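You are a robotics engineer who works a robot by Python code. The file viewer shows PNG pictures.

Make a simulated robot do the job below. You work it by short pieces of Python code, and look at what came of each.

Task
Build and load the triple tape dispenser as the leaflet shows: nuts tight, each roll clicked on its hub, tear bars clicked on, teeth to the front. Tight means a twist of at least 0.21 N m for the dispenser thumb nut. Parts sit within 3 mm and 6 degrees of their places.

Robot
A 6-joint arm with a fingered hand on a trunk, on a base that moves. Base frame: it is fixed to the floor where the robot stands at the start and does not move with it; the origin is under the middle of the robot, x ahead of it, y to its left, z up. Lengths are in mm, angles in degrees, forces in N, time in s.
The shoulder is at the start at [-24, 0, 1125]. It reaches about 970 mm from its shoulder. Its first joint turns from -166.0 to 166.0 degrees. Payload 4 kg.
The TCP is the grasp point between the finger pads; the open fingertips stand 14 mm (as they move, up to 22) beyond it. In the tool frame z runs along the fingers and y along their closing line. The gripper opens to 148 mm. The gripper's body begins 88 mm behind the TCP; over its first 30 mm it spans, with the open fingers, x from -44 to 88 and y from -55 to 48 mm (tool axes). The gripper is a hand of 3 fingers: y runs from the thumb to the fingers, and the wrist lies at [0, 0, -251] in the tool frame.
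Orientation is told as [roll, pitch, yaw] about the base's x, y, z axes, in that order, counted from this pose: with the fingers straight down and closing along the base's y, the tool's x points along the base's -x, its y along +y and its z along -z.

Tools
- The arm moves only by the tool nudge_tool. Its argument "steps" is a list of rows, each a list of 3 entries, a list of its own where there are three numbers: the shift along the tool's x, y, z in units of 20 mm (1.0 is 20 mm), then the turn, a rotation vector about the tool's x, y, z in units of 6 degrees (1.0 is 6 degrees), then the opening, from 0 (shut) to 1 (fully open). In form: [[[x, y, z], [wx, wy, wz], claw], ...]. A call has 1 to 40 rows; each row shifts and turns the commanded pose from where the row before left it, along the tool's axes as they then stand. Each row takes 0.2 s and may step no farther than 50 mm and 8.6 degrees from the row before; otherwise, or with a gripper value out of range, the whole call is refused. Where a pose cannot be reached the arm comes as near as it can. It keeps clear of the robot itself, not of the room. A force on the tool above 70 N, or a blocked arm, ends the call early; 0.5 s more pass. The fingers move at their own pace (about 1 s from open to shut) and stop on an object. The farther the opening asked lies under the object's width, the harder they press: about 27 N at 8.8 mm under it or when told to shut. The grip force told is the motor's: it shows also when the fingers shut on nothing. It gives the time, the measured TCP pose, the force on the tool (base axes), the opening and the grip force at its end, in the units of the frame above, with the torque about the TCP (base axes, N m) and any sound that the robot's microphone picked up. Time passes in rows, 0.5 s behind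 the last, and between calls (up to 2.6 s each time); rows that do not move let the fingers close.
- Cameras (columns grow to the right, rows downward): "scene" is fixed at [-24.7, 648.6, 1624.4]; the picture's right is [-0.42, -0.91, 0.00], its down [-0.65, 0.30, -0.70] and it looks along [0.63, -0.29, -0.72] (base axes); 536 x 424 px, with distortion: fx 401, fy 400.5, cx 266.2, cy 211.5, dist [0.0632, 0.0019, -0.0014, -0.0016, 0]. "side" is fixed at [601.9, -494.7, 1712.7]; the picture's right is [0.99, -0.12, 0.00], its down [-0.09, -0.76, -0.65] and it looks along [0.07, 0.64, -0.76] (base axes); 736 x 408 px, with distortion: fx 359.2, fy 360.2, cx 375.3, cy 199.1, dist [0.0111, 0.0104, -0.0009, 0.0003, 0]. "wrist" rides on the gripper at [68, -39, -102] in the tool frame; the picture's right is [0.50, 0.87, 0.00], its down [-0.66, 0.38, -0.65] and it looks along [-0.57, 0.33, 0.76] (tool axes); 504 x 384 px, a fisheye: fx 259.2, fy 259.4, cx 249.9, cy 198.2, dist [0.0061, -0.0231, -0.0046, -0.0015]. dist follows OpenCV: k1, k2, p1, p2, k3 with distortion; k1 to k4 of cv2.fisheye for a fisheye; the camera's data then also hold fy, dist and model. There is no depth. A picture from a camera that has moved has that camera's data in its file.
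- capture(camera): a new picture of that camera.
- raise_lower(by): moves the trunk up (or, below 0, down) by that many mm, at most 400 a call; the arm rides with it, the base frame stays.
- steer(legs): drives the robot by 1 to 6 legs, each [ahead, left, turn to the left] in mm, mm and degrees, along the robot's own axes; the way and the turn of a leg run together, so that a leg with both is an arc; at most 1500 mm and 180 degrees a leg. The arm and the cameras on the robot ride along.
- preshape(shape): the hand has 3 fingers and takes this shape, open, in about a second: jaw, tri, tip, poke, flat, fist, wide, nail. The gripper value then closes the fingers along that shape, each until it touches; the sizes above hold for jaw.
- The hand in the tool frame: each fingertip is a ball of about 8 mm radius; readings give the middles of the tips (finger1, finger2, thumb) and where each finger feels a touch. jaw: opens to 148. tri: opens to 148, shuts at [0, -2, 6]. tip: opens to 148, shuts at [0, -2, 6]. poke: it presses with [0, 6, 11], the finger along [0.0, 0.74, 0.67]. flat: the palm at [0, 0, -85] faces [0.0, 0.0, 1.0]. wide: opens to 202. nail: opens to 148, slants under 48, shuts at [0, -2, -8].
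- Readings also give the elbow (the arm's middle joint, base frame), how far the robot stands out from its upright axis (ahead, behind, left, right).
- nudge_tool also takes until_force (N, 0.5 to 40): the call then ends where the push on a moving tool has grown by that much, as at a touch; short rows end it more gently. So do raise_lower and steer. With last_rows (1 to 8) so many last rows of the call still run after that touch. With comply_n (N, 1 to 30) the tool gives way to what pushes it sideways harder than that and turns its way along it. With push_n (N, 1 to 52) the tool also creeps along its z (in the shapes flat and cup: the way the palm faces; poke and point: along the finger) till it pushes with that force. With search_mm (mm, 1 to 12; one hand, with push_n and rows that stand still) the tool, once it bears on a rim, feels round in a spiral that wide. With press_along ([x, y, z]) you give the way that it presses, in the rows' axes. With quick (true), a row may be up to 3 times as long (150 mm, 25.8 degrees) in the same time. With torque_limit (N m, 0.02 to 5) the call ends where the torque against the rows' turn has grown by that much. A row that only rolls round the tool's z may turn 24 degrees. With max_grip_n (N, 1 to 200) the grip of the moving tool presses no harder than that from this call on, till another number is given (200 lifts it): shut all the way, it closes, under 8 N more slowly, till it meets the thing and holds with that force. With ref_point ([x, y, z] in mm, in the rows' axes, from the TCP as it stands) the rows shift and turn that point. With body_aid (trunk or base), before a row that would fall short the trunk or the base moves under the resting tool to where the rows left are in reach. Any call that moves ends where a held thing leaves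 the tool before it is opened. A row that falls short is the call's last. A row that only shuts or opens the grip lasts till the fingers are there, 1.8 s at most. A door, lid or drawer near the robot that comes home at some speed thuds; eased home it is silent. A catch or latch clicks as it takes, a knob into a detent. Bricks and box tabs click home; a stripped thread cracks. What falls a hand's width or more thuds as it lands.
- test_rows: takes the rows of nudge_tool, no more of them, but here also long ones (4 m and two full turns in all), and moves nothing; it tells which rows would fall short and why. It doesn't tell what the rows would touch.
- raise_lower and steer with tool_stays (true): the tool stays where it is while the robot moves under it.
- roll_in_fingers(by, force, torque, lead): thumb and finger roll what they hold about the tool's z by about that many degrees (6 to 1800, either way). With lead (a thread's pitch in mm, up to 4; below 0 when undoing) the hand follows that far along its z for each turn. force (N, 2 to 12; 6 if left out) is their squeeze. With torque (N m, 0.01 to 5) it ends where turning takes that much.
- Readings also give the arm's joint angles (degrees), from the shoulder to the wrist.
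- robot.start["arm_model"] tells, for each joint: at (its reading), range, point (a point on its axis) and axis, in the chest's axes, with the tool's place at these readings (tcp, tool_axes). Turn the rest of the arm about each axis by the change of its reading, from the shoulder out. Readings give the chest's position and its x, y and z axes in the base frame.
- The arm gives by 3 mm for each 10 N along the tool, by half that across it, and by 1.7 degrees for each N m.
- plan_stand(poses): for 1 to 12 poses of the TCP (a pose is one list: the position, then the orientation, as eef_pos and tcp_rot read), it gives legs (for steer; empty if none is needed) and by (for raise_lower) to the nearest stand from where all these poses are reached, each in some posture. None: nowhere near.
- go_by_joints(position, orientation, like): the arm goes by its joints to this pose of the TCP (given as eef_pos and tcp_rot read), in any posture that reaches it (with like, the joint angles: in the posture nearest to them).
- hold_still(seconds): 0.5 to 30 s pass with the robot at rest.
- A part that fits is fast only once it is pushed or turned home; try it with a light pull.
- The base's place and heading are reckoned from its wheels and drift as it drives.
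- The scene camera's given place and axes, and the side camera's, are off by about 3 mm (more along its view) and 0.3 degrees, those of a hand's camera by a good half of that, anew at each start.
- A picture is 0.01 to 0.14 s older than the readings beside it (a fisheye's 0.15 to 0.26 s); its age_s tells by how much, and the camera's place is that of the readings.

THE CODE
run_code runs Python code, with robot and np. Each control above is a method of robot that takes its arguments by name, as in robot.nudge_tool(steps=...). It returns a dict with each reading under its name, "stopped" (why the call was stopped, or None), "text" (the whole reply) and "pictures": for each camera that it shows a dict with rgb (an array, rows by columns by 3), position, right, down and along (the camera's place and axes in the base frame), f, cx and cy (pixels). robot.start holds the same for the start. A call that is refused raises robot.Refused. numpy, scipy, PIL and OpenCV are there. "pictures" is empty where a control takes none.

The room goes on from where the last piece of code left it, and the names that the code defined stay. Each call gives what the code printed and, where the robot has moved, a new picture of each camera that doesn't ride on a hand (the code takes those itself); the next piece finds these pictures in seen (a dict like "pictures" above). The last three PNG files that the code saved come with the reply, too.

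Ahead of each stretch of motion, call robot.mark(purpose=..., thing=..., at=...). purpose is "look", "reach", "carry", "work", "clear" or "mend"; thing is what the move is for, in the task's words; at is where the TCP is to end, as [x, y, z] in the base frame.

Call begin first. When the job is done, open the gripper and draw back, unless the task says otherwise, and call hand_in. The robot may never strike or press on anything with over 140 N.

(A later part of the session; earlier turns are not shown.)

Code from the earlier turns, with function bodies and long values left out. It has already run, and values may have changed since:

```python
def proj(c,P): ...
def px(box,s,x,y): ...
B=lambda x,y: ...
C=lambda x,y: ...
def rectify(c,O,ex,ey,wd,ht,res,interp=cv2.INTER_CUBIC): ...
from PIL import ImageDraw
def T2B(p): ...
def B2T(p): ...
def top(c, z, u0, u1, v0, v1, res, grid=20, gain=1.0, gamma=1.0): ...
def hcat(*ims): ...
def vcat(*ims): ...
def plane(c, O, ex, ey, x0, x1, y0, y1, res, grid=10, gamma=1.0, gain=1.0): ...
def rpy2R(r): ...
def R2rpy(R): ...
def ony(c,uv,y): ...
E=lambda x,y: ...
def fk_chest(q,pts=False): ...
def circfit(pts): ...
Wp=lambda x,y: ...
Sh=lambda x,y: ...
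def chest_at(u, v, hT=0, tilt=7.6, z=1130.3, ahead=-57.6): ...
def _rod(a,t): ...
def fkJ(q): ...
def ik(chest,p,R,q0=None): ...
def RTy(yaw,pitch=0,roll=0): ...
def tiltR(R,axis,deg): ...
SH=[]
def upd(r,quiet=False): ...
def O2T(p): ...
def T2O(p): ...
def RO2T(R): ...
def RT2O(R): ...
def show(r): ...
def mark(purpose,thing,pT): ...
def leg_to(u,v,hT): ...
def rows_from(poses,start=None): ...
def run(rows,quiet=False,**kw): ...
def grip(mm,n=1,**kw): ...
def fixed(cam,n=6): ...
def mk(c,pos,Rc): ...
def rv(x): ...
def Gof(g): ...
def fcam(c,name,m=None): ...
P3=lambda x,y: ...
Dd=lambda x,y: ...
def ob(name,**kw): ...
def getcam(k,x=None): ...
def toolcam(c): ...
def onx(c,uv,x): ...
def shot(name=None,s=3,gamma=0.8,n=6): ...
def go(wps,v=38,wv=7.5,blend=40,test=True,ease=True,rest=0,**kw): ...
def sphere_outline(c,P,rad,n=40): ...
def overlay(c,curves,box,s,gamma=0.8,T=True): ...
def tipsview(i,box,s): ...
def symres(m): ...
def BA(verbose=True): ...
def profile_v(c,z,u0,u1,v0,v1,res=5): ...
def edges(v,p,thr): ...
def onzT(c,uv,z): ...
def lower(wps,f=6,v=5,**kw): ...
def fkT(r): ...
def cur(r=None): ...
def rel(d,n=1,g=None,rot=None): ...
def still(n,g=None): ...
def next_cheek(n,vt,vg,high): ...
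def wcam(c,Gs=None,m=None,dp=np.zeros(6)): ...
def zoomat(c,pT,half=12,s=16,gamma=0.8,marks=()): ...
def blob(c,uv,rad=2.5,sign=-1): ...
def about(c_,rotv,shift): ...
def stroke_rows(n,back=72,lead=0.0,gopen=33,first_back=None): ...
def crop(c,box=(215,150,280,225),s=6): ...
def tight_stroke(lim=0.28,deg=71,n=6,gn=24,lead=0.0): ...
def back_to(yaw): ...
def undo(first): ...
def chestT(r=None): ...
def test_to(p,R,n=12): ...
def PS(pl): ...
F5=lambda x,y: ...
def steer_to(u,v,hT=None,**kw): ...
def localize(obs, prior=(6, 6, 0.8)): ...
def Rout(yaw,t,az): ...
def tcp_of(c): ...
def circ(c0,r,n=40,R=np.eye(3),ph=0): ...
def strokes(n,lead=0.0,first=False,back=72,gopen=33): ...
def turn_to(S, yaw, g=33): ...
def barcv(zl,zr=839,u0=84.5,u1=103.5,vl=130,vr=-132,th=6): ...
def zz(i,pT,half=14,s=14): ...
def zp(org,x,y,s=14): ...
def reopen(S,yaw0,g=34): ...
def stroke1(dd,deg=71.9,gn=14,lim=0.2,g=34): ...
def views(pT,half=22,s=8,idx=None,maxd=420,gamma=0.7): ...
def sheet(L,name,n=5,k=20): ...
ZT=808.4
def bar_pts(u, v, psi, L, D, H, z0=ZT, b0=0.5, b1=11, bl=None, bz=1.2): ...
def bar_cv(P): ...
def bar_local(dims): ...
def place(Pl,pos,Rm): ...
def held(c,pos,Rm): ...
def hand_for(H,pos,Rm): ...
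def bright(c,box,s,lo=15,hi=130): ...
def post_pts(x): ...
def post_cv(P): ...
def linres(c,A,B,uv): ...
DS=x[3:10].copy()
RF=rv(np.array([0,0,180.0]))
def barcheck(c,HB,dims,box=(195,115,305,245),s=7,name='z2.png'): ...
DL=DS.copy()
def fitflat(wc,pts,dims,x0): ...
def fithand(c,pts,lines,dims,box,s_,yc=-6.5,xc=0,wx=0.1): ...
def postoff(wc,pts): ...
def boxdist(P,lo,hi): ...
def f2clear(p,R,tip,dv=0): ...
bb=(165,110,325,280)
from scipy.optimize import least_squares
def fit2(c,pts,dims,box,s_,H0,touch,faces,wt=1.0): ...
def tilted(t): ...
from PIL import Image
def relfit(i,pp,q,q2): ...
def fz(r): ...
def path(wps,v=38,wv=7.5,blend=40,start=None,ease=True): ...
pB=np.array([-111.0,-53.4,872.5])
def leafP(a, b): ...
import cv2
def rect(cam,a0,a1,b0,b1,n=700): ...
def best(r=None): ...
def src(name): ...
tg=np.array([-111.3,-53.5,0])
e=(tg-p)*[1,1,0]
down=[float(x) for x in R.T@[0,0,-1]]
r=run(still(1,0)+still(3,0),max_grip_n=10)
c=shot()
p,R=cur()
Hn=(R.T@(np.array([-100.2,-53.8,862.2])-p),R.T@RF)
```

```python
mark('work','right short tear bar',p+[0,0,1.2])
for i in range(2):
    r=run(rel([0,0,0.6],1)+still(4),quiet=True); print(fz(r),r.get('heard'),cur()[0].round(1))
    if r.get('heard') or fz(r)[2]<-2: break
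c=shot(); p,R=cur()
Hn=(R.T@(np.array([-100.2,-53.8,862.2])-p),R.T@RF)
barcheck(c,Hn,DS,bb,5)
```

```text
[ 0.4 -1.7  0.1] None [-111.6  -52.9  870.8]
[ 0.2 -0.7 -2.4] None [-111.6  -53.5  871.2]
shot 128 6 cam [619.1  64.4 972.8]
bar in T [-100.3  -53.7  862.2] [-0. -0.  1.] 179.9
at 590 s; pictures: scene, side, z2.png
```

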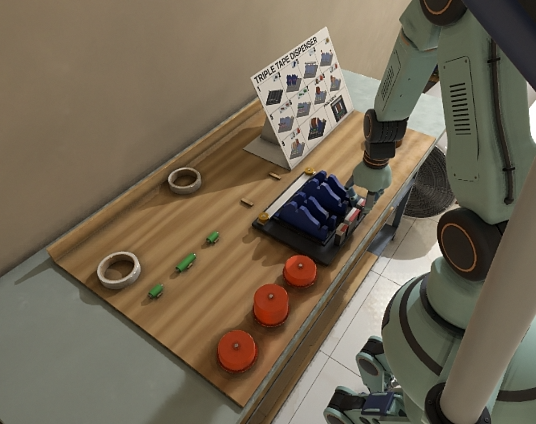

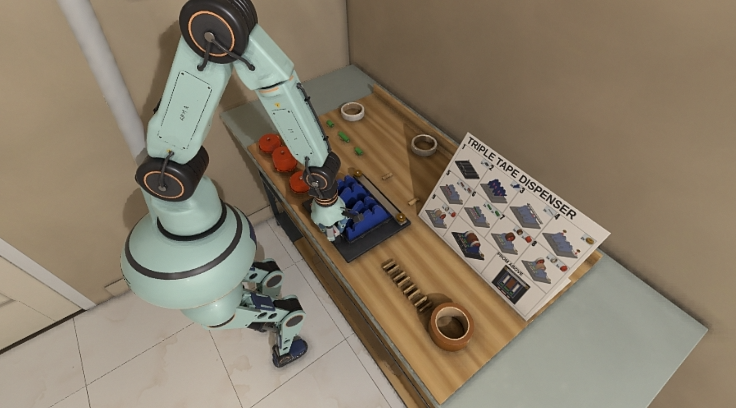

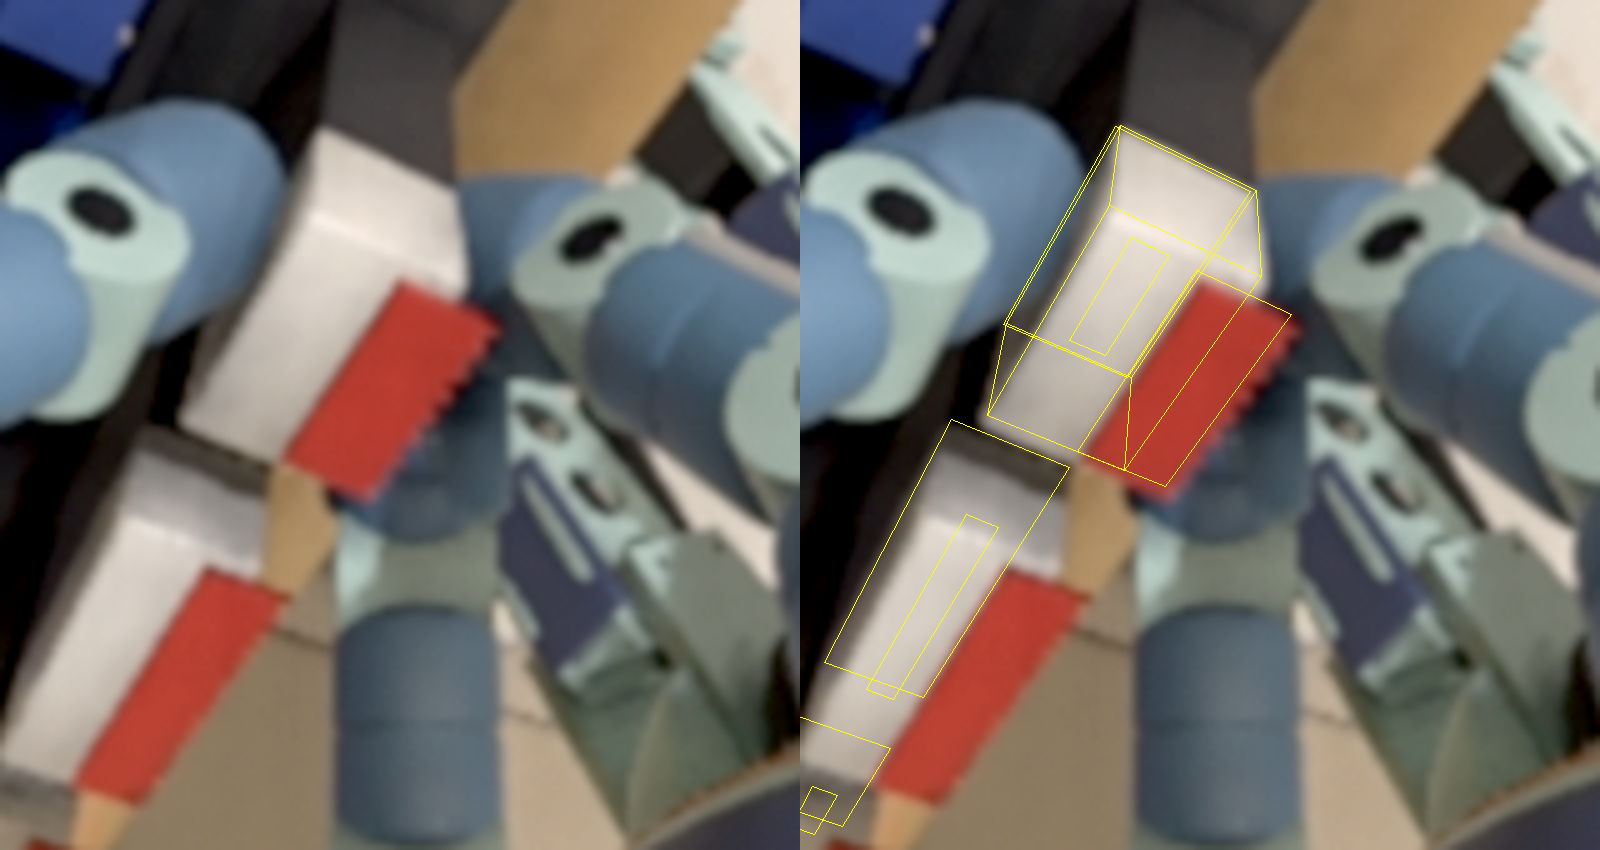

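```python
mark('clear','right short tear bar',p+[0,0,25])
r=run(rel([0,0,-0.8],1,g=46)+still(2,46)); 
mark('reach','long tear bar',[-111.5,0.3,872])
Rt=RTy(90,0,0)
r=go([(np.array([-111.5,-53.6,897]),Rt,46),(np.array([-111.5,0.3,897]),Rt,46),(np.array([-111.5,0.3,875]),Rt,46)],v=14,blend=8,rest=2)
p,R=cur()
r=run(rel(np.array([-111.3,0.3,872.0])-p,2)+still(1),quiet=True)
mark('work','long tear bar',[-111.3,0.3,873.2])
r=run(still(1,0)+still(3,0),max_grip_n=10)
print(fz(r))
c=shot(); p,R=cur()
Hn=(R.T@(np.array([-100.2,0.4,862.2])-p),R.T@RF)
barcheck(c,Hn,DL,bb,5)
```

```text
t 591.8 T pos [-111.6  -53.4  871.2] rpy [ 0.4  0.2 89.7] F(T) [-0.4 -0.9  1.2] M(T) [0.03 0.01 0.  ] w 45.9 grip 0.0 stop: None
   tips [[27.4, 15.6, 4.7], [-25.3, 14.3, 5.9], [-0.2, -31.7, 6.1]] q [35.1, 20.8, 0.0, 136.5, 13.7, 17.1, 130.0] {'mean force': [0.22, 0.14, 0.2], "joints allow a turn about the tool's z of": [40.0, -300.0], 'stops so far': 1}
t 594.1 T pos [-112.2   -1.2  875.3] rpy [-0.2 -0.1 89.9] F(T) [-0.3 -0.5  0.5] M(T) [ 0.02 -0.03  0.01] w 45.9 grip 0.0 stop: None
   tips [[27.4, 15.6, 4.7], [-25.3, 14.3, 5.9], [-0.2, -31.7, 6.1]] q [27.7, 17.4, 0.0, 141.8, 14.7, 14.5, 136.2] {'mean force': [0.05, 0.08, -0.08], "joints allow a turn about the tool's z of": [40.0, -310.0], 'stops so far': 1}
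t 597.6 T pos [-111.8    0.6  871.5] rpy [-0.1 -0.1 89.7] F(T) [0.3 0.7 1.3] M(T) [0.   0.04 0.02] w 17.9 grip 9.7 stop: None
   tips [[6.7, 3.3, 5.1], [-6.2, 3.7, 5.0], [-0.4, -24.3, 5.2]] q [27.4, 18.1, 0.0, 141.9, 15.3, 13.7, 135.9] {'mean force': [0.33, 0.12, 0.0], 'touch': [None, None, [-0.2, -19.5, 5.1]], "joints allow a turn about the tool's z of": [40.0, -310.0], 'stops so far': 1}
[ 0.3 -0.1  0. ]
shot 129 6 cam [591.9 110.8 972.8]
bar in T [-100.2    0.5  862.1] [0. 0. 1.] 179.9
at 598 s; pictures: scene, side, z2.png
```

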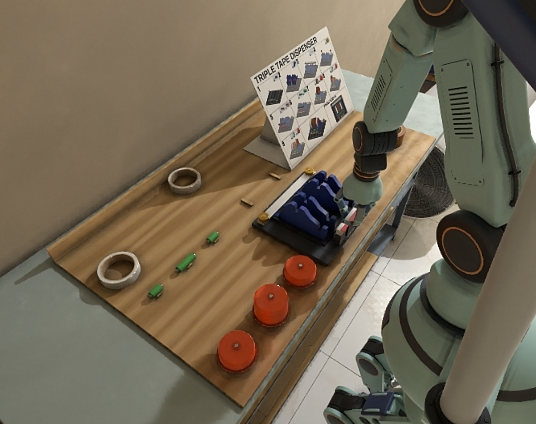

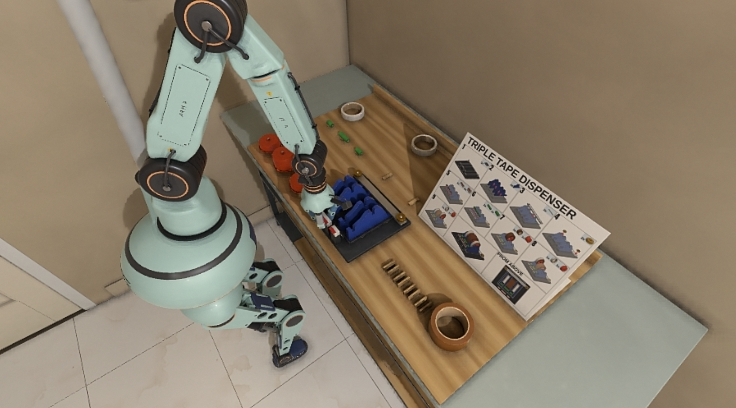

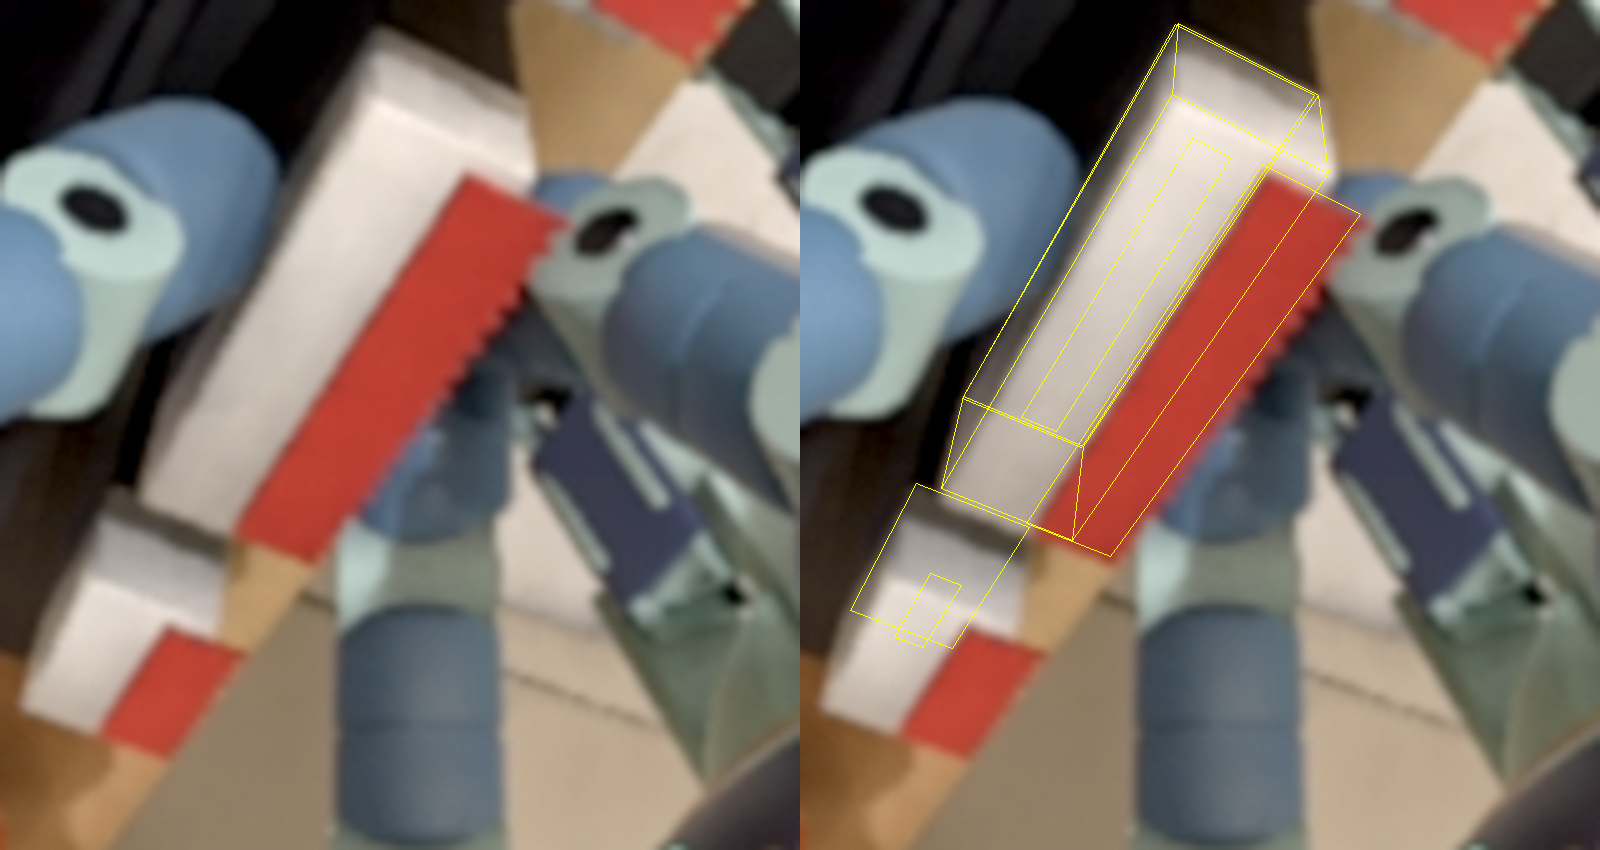

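```python
def pulltest(n=2,step=0.6):
    for i in range(n):
        r=run(rel([0,0,step],1)+still(4),quiet=True); print(fz(r),r.get('heard'),cur()[0].round(1))
        if r.get('heard') or fz(r)[2]<-1.8: break
    return r
r=pulltest()
```

```text
[-0.   0.  -0.1] None [-112.     0.6  872.1]
[-1.5 -1.  -3.4] None [-111.4    1.1  872.2]
at 600 s; pictures: scene, side
```

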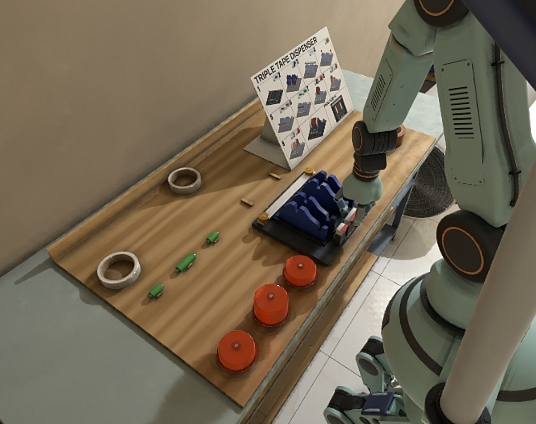

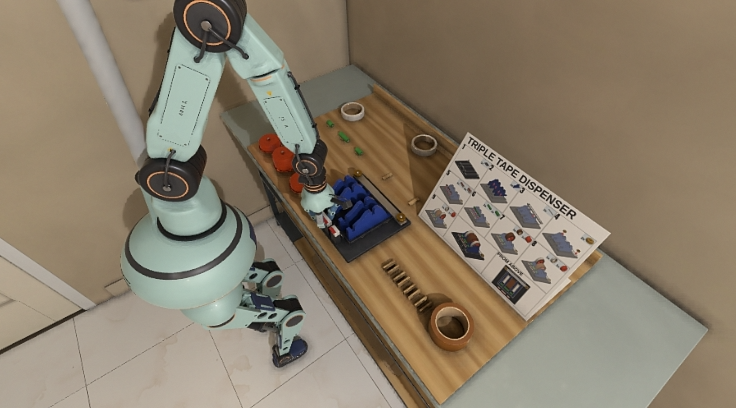

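```python
p,R=cur()
mark('clear','long tear bar',p+[0,0,25])
r=run(rel([0,0,-0.9],1,g=46)+still(2,46)); 
mark('reach','left short tear bar',[-111.5,54.4,872])
r=go([(np.array([-111.5,0.6,897]),Rt,46),(np.array([-111.5,54.4,897]),Rt,46),(np.array([-111.5,55.0,875]),Rt,46)],v=14,blend=8,rest=2)
p,R=cur()
r=run(rel(np.array([-111.3,54.4,872.0])-p,2)+still(1),quiet=True)
mark('work','left short tear bar',[-111.3,54.4,873.2])
r=run(still(1,0)+still(3,0),max_grip_n=10)
print(fz(r))
if not r.get('heard'): r=pulltest()
c=shot(); p,R=cur()
Hn=(R.T@(np.array([-100.2,54.4,862.2])-p),R.T@RF)
barcheck(c,Hn,DS,bb,5)
```

```text
t 602.1 T pos [-111.5    1.3  873.2] rpy [-0.1 -0.1 89.7] F(T) [-0.6 -0.5  0.4] M(T) [-0.02 -0.02 -0.03] w 46.3 grip 0.0 stop: None
   tips [[27.5, 14.1, 5.7], [-26.4, 14.7, 5.8], [0.2, -30.4, 7.0]] q [27.2, 17.8, 0.0, 141.9, 15.0, 14.0, 136.4] {'mean force': [-0.27, 0.23, 0.33], "joints allow a turn about the tool's z of": [40.0, -310.0], 'stops so far': 1}
t 604.4 T pos [-111.8   55.6  875. ] rpy [-0.1 -0.1 90.2] F(T) [ 0.3 -0.4 -0.2] M(T) [-0.01  0.02  0.  ] w 46.3 grip 0.1 stop: None
   tips [[27.5, 14.1, 5.7], [-26.4, 14.7, 5.8], [0.2, -30.4, 7.0]] q [17.6, 15.5, 0.0, 145.9, 12.0, 11.6, 148.2] {'mean force': [-0.05, -0.13, -0.02], "joints allow a turn about the tool's z of": [20.0, -320.0], 'stops so far': 1}
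t 608.1 T pos [-111.5   54.1  872. ] rpy [-0.1 -0.1 90.3] F(T) [0.5 1.  0. ] M(T) [-0.01 -0.03 -0.01] w 16.5 grip 10.2 stop: None
   tips [[5.4, 2.4, 5.4], [-4.9, 3.7, 6.4], [-0.4, -24.8, 5.2]] q [18.0, 16.1, 0.0, 145.8, 12.8, 11.1, 147.1] {'mean force': [0.17, 0.08, 0.14], 'touch': [None, None, [-0.1, -18.2, 6.2]], "joints allow a turn about the tool's z of": [30.0, -320.0], 'stops so far': 1}
[ 0.2 -0.   0.1]
[ 0.3 -0.  -0. ] None [-111.8   54.4  872.1]
[0.2 0.  0.1] None [-111.8   54.4  872.1]
shot 130 6 cam [565.8 156.7 972.8]
bar in T [-100.2   54.1  862. ] [-0.  0.  1.] 179.9
at 610 s; pictures: scene, side, z2.png
```

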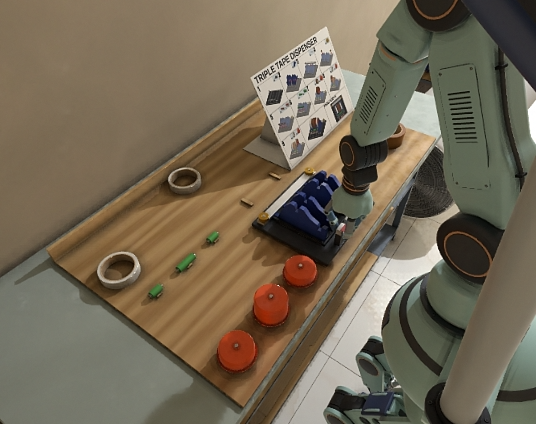

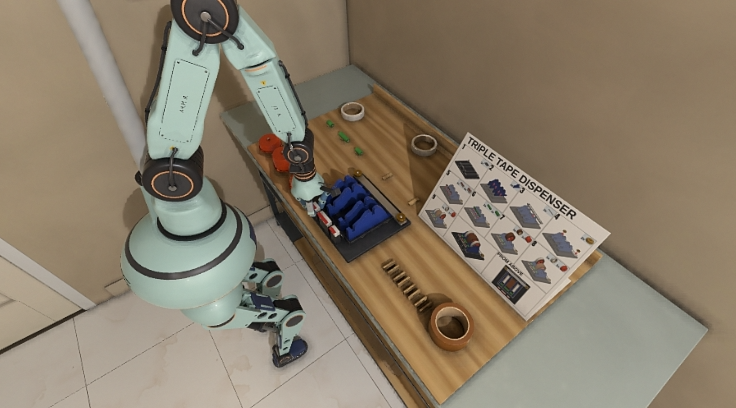

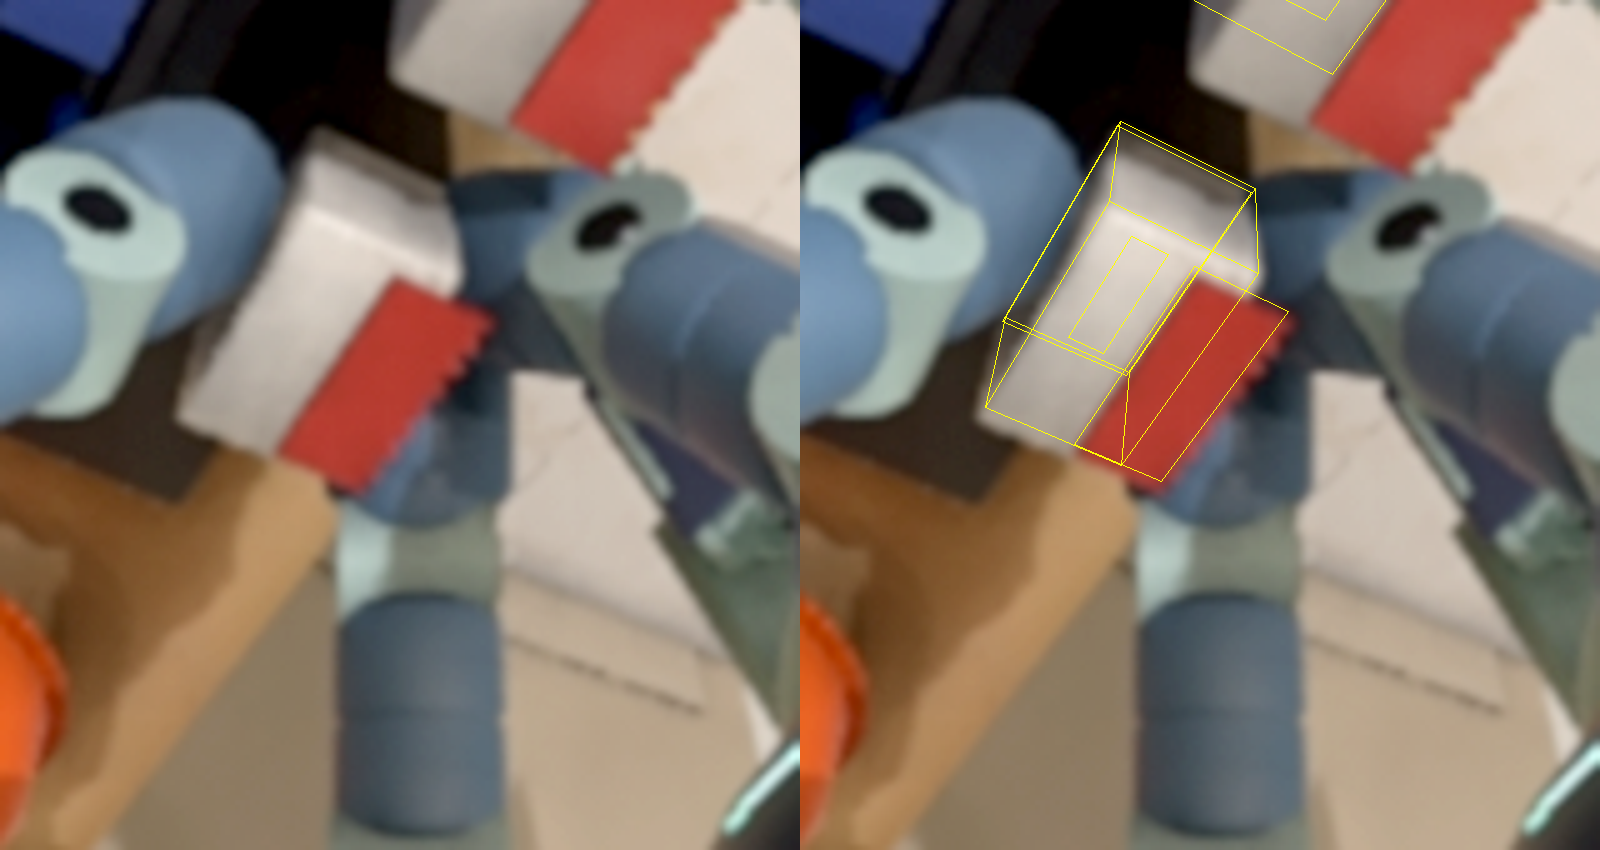

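```python
r=pulltest(1,0.5)
if not r.get('heard') and fz(r)[2]>-1.8 and cur()[0][2]<872.8: r=pulltest(1,0.5)
```

```text
[-0.3  0.4 -0.4] None [-111.5   54.3  872.4]
[-0.4  0.1 -2.8] None [-111.8   54.3  872.5]
at 613 s; pictures: scene, side
```

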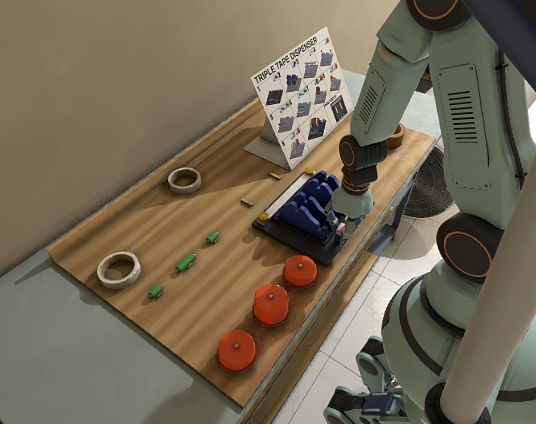

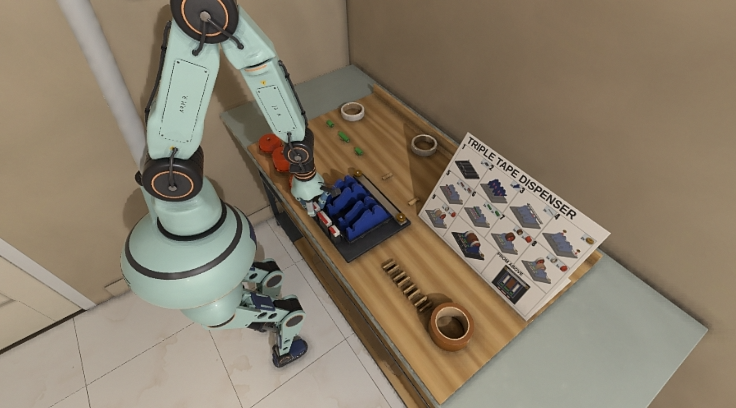

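```python
p,R=cur()
mark('clear','left short tear bar',p+[0,0,30])
r=run(rel([0,0,-1.0],1,g=46)+still(2,46))
L=views([175,235,817],half=40,maxd=520)+views([175,335,817],half=48,maxd=520)[:0]
sheet(L,'z2.png',5,15)
L=views([175,335,817],half=50,maxd=560); sheet(L,'z3.png',5,10)
```

```text
t 614.1 T pos [-111.6   54.   872.5] rpy [-0.1  0.  90.3] F(T) [-1.1 -0.4  0. ] M(T) [ 0.01 -0.   -0.04] w 46.0 grip 0.0 stop: None
   tips [[27.4, 14.3, 6.1], [-27.2, 15.8, 5.9], [-0.3, -31.1, 6.5]] q [18.0, 16.0, 0.0, 145.8, 12.6, 11.2, 147.3] {'mean force': [0.02, -0.09, -0.56], "joints allow a turn about the tool's z of": [30.0, -320.0], 'stops so far': 1}
at 614 s; pictures: scene, side, z2.png, z3.png
```

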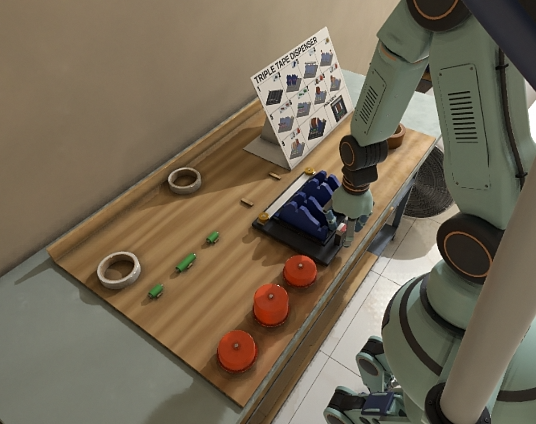

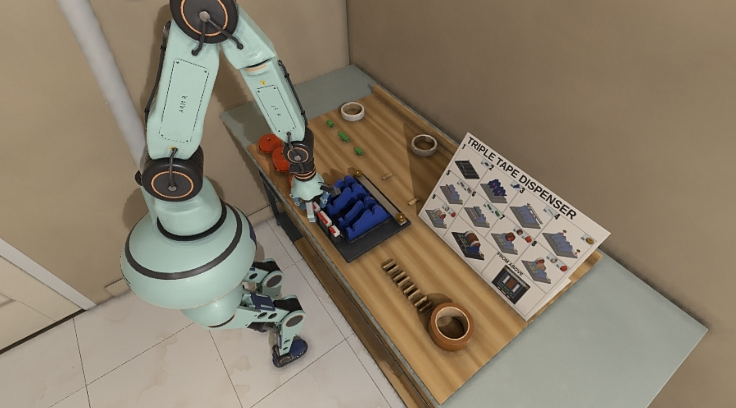

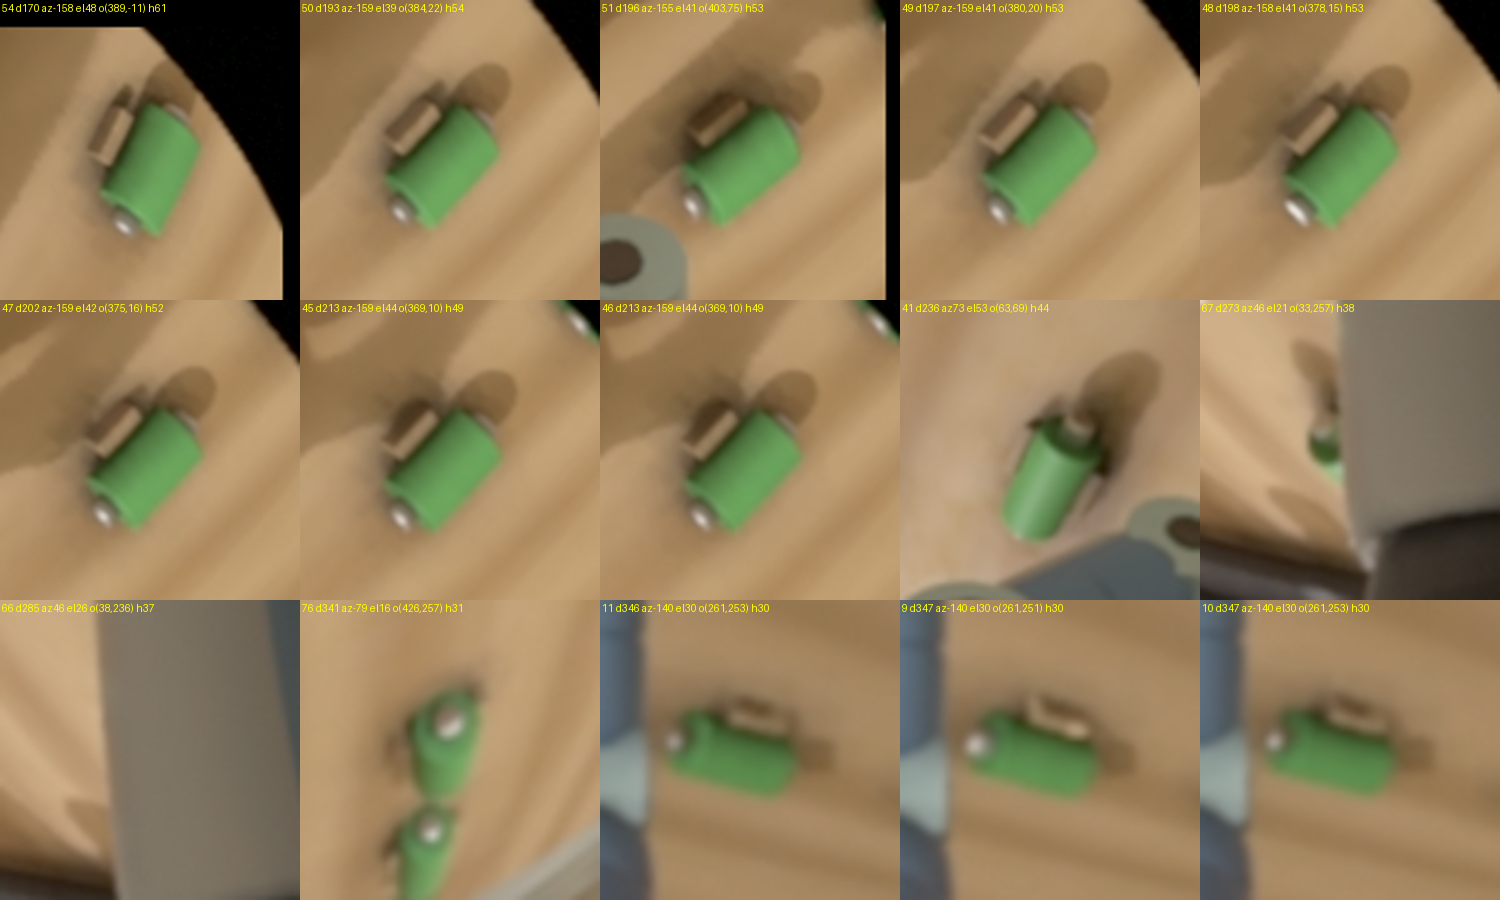

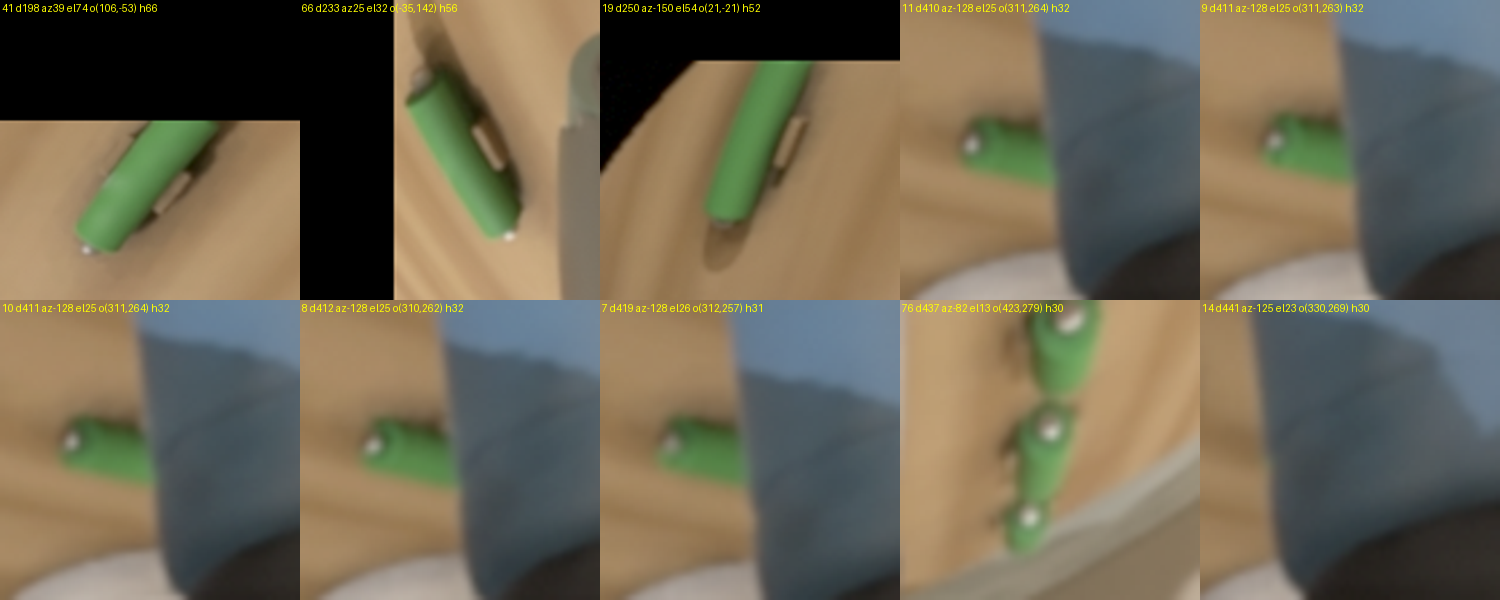

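```python
def cyl_pts(c0,ax,Rr,L,n=36):
    ax=np.asarray(ax,float);ax=ax/np.linalg.norm(ax);e1=np.cross(ax,[0.3,0.1,1]) if abs(ax[2])<0.9 else np.cross(ax,[1,0,0]);e1/=np.linalg.norm(e1);e2=np.cross(ax,e1)
    a=np.linspace(0,2*np.pi,n+1);ring=Rr*(np.outer(np.cos(a),e1)+np.outer(np.sin(a),e2))
    return [np.asarray(c0)+ax*L*t+ring for t in (-0.5,0.5)]
def hull_dist(cam,P,Q,T=True):
    uv=proj(cam,T2B(P) if T else P);h=ConvexHull(uv);eq=h.equations
    return (Q@eq[:,:2].T+eq[:,2]).max(1)
from scipy.spatial import ConvexHull
def greenness(rgb):
    a=np.asarray(rgb,float);return (a[...,1]-np.maximum(a[...,0],a[...,2]))/(a.sum(-1)/3+25)
def contour(cam,score,thr,uv0,h,s=4):
    x,y=int(round(uv0[0])),int(round(uv0[1]));x0,y0=max(0,x-h),max(0,y-h);sc=score[y0:y+h,x0:x+h].astype('float32')
    big=cv2.resize(sc,None,fx=s,fy=s,interpolation=cv2.INTER_CUBIC)
    cs,_=cv2.findContours((big>thr).astype('uint8'),cv2.RETR_EXTERNAL,cv2.CHAIN_APPROX_NONE)
    q=(np.array([uv0[0]-x0,uv0[1]-y0])+0.5)*s
    cc=max(cs,key=lambda k:cv2.pointPolygonTest(k,(float(q[0]),float(q[1])),True))[:,0,:]
    ok=(cc[:,0]>1)&(cc[:,1]>1)&(cc[:,0]<big.shape[1]-2)&(cc[:,1]<big.shape[0]-2)
    return ((cc[ok]+0.5)/s-0.5+[x0,y0])[::3]
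def gcont(cam,pT,half,thr=0.04):
    P=T2B(pT);d=np.linalg.norm(P-cam['position']);return contour(cam,greenness(cam['rgb']),thr,proj(cam,P),int(half*cam['f']/d)+3)
def fitroller(cams,p0,L0,R0=8.5,fix=None):
    Q=[gcont(w_,p0,L0/2+22) for w_ in cams]
    def f(x):
        ax=[np.sin(np.radians(x[3])),np.cos(np.radians(x[3])),0]
        P=np.vstack(cyl_pts(x[:3],ax,x[4],x[5]))
        res=[hull_dist(w_,P,q)*np.sqrt(40/len(q)) for w_,q in zip(cams,Q)]
        return np.r_[np.concatenate(res),[] if fix is None else [(x[i]-v)*20 for i,v in fix.items()]]
    s=least_squares(f,np.r_[p0,0,R0,L0],loss='soft_l1',f_scale=0.3);print(s.x.round(1),np.median(np.abs(s.fun)).round(2));return s.x
def roller_cv(x,pin=(4,6)):
    ax=np.array([np.sin(np.radians(x[3])),np.cos(np.radians(x[3])),0])
    return cyl_pts(x[:3],ax,x[4],x[5])+cyl_pts(x[:3],ax,pin[0],x[5]+2*pin[1])
cams=[wcam(SH[i]) for i in (54,50,45,41,9)]
XR1=fitroller(cams,np.array([175,235,819.]),27)
camsL=[wcam(SH[i]) for i in (41,66,19)]
XR2=fitroller(camsL,np.array([175,335,819.]),51)
ims=[zoomat(w_,XR1[:3],34,6,marks=roller_cv(XR1)) for w_ in cams[:4]]
ims2=[zoomat(w_,XR2[:3],50,4,marks=roller_cv(XR2)) for w_ in camsL]
vcat(hcat(*ims),hcat(*ims2)).save('z2.png')
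```

```text
[177.5 231.1 817.4   0.1   8.6  28.8] 0.24
[177.6 328.7 816.7   0.5   8.9  54.7] 0.3
at 614 s; pictures: z2.png
```

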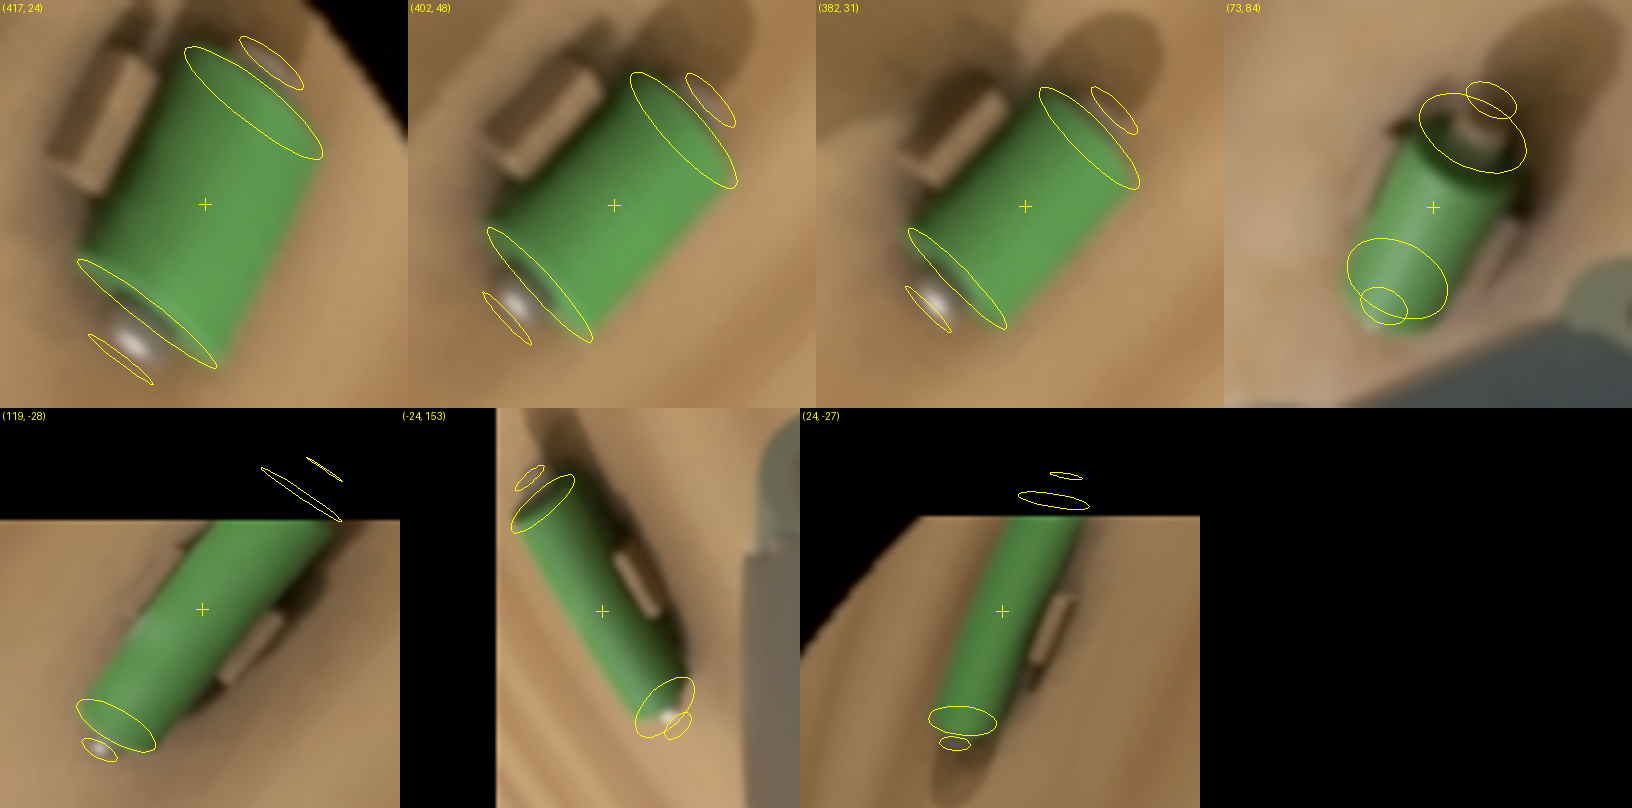

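```python
w54,w50,w45,w41=[wcam(SH[i]) for i in (54,50,45,41)]
def bx(o,h): return (o[0],o[1],o[0]+2*h,o[1]+2*h)
def chock(x): # u0,u1,v0,v1,h
    u0,u1,v0,v1,h=x
    return {'a':[u0,v0,ZT],'b':[u0,v1,ZT],'c':[u0,v0,ZT+h],'d':[u0,v1,ZT+h],'e':[u1,v0,ZT+h],'f':[u1,v1,ZT+h]}
obs=[(w54,(417,24),[('a',45,157),('b',108,45),('c',82,183),('d',141,60),('e',100,197),('f',157,76)]),
     (w50,(402,48),[('a',482-408,132),('b',565-408,58),('c',511-408,167),('d',590-408,80),('e',523-408,180),('f',604-408,97)])]
def f(x):
    K=chock(x);return np.concatenate([proj(w_,T2B(K[k]))-px(bx(o,34),6,a,b) for w_,o,L in obs for k,a,b in L]+[[(x[1]-(177.5-8.7))*1]])
s=least_squares(f,[165,169,224,238,6]);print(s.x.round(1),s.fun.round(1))
sc=fcam('scene',fixed('scene')) if False else None
print(src('fcam')); print(src('getcam'))
```

```text
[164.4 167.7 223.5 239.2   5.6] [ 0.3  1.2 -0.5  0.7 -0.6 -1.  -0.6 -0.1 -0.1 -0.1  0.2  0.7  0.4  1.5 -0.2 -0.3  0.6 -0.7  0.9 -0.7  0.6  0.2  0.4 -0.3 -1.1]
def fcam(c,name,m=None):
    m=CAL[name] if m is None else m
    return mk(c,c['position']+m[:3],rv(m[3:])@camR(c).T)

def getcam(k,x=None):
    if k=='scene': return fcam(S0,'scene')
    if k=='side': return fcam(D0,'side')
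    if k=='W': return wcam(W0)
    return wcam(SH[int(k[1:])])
at 614 s; pictures: none, as the robot has not moved
```

```python
def sidev(cam,v,u0,u1,z0,z1,res=8,grid=10,gamma=0.55):
    U,Zz=np.meshgrid(np.arange(u0,u1,1/res)+0.5/res,np.arange(z1,z0,-1/res)-0.5/res)
    Pw=np.stack([U,np.full_like(U,v),Zz],-1).reshape(-1,3)
    q=proj(cam,T2B(Pw)).reshape(U.shape+(2,)).astype('float32')
    a=cv2.remap(np.asarray(cam['rgb']).astype('uint8'),q[...,0],q[...,1],cv2.INTER_CUBIC)
    im=Image.fromarray(((a/255.)**gamma*255).astype('uint8'));d=ImageDraw.Draw(im,'RGBA')
    for u in np.arange(np.ceil(u0/grid)*grid,u1,grid): x=(u-u0)*res;d.line([(x,0),(x,im.height)],fill=(0,255,255,70));d.text((x+1,2),str(int(u)),fill=(255,255,0))
    for z in np.arange(np.ceil(z0/grid)*grid,z1,grid): y=(z1-z)*res;d.line([(0,y),(im.width,y)],fill=(0,255,255,70));d.text((2,y),str(int(z)),fill=(255,255,0))
    return im
L=views([-55,-81.5,865],half=30,maxd=330); sheet(L,'z3.png',5,20)
print(len(L))
for i,s_ in enumerate(SH):
    r_=s_['r']
    if r_.get('shape')=='nail' and r_['gripper_width']>46: print(i,r_['gripper_width'],r_['fingertips'])
```

```text
57
19 146.3 [[70.8, 41.0, 5.5], [-70.6, 41.8, 5.2], [-0.1, -81.0, 6.5]]
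20 49.3 [[27.5, 15.7, -8.2], [-27.5, 17.0, -7.0], [-0.3, -31.7, -8.2]]
at 614 s; pictures: z3.png
```

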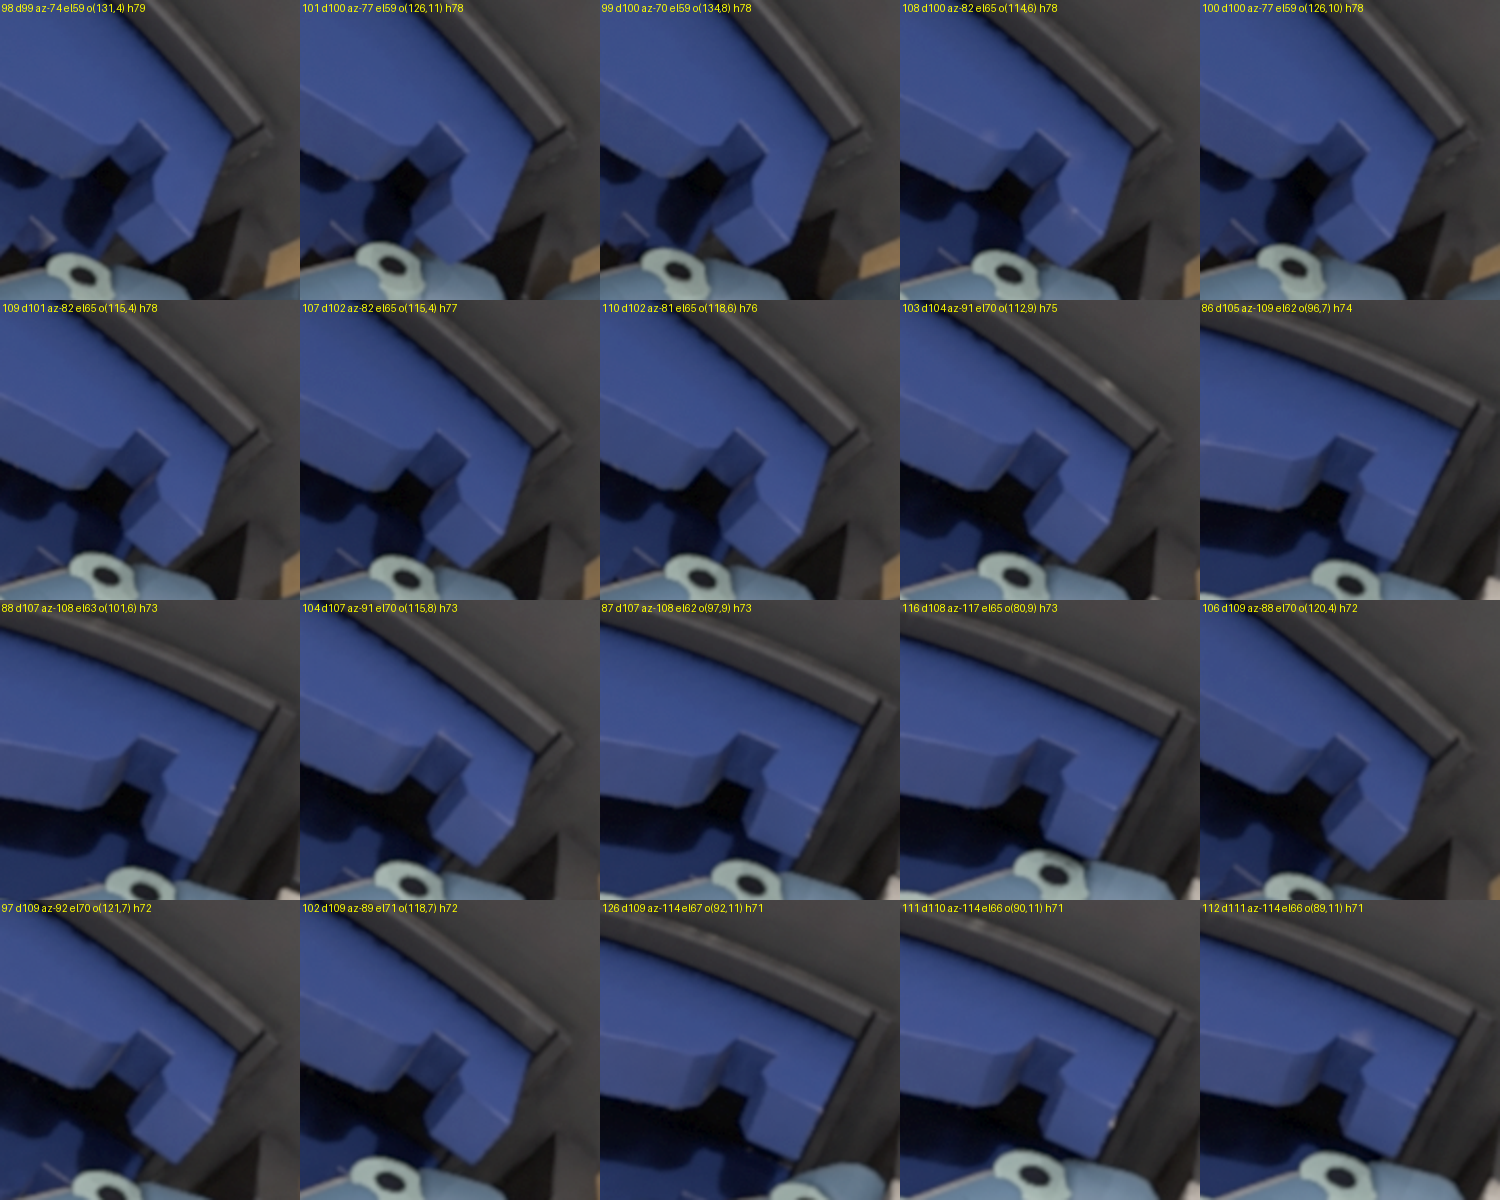

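```python
ids=(98,104,126,129)
ims=[zoomat(wcam(SH[i]),[-57,-78 if i!=129 else -36,865],45,9,gamma=0.55) for i in ids]
vcat(hcat(*ims[:2]),hcat(*ims[2:])).save('z3.png')
hcat(sidev(wcam(SH[98]),-81.5,-80,40,825,910,7),sidev(wcam(SH[86]),-81.5,-80,40,825,910,7)).save('z2.png')
```

```text
at 614 s; pictures: z3.png, z2.png
```

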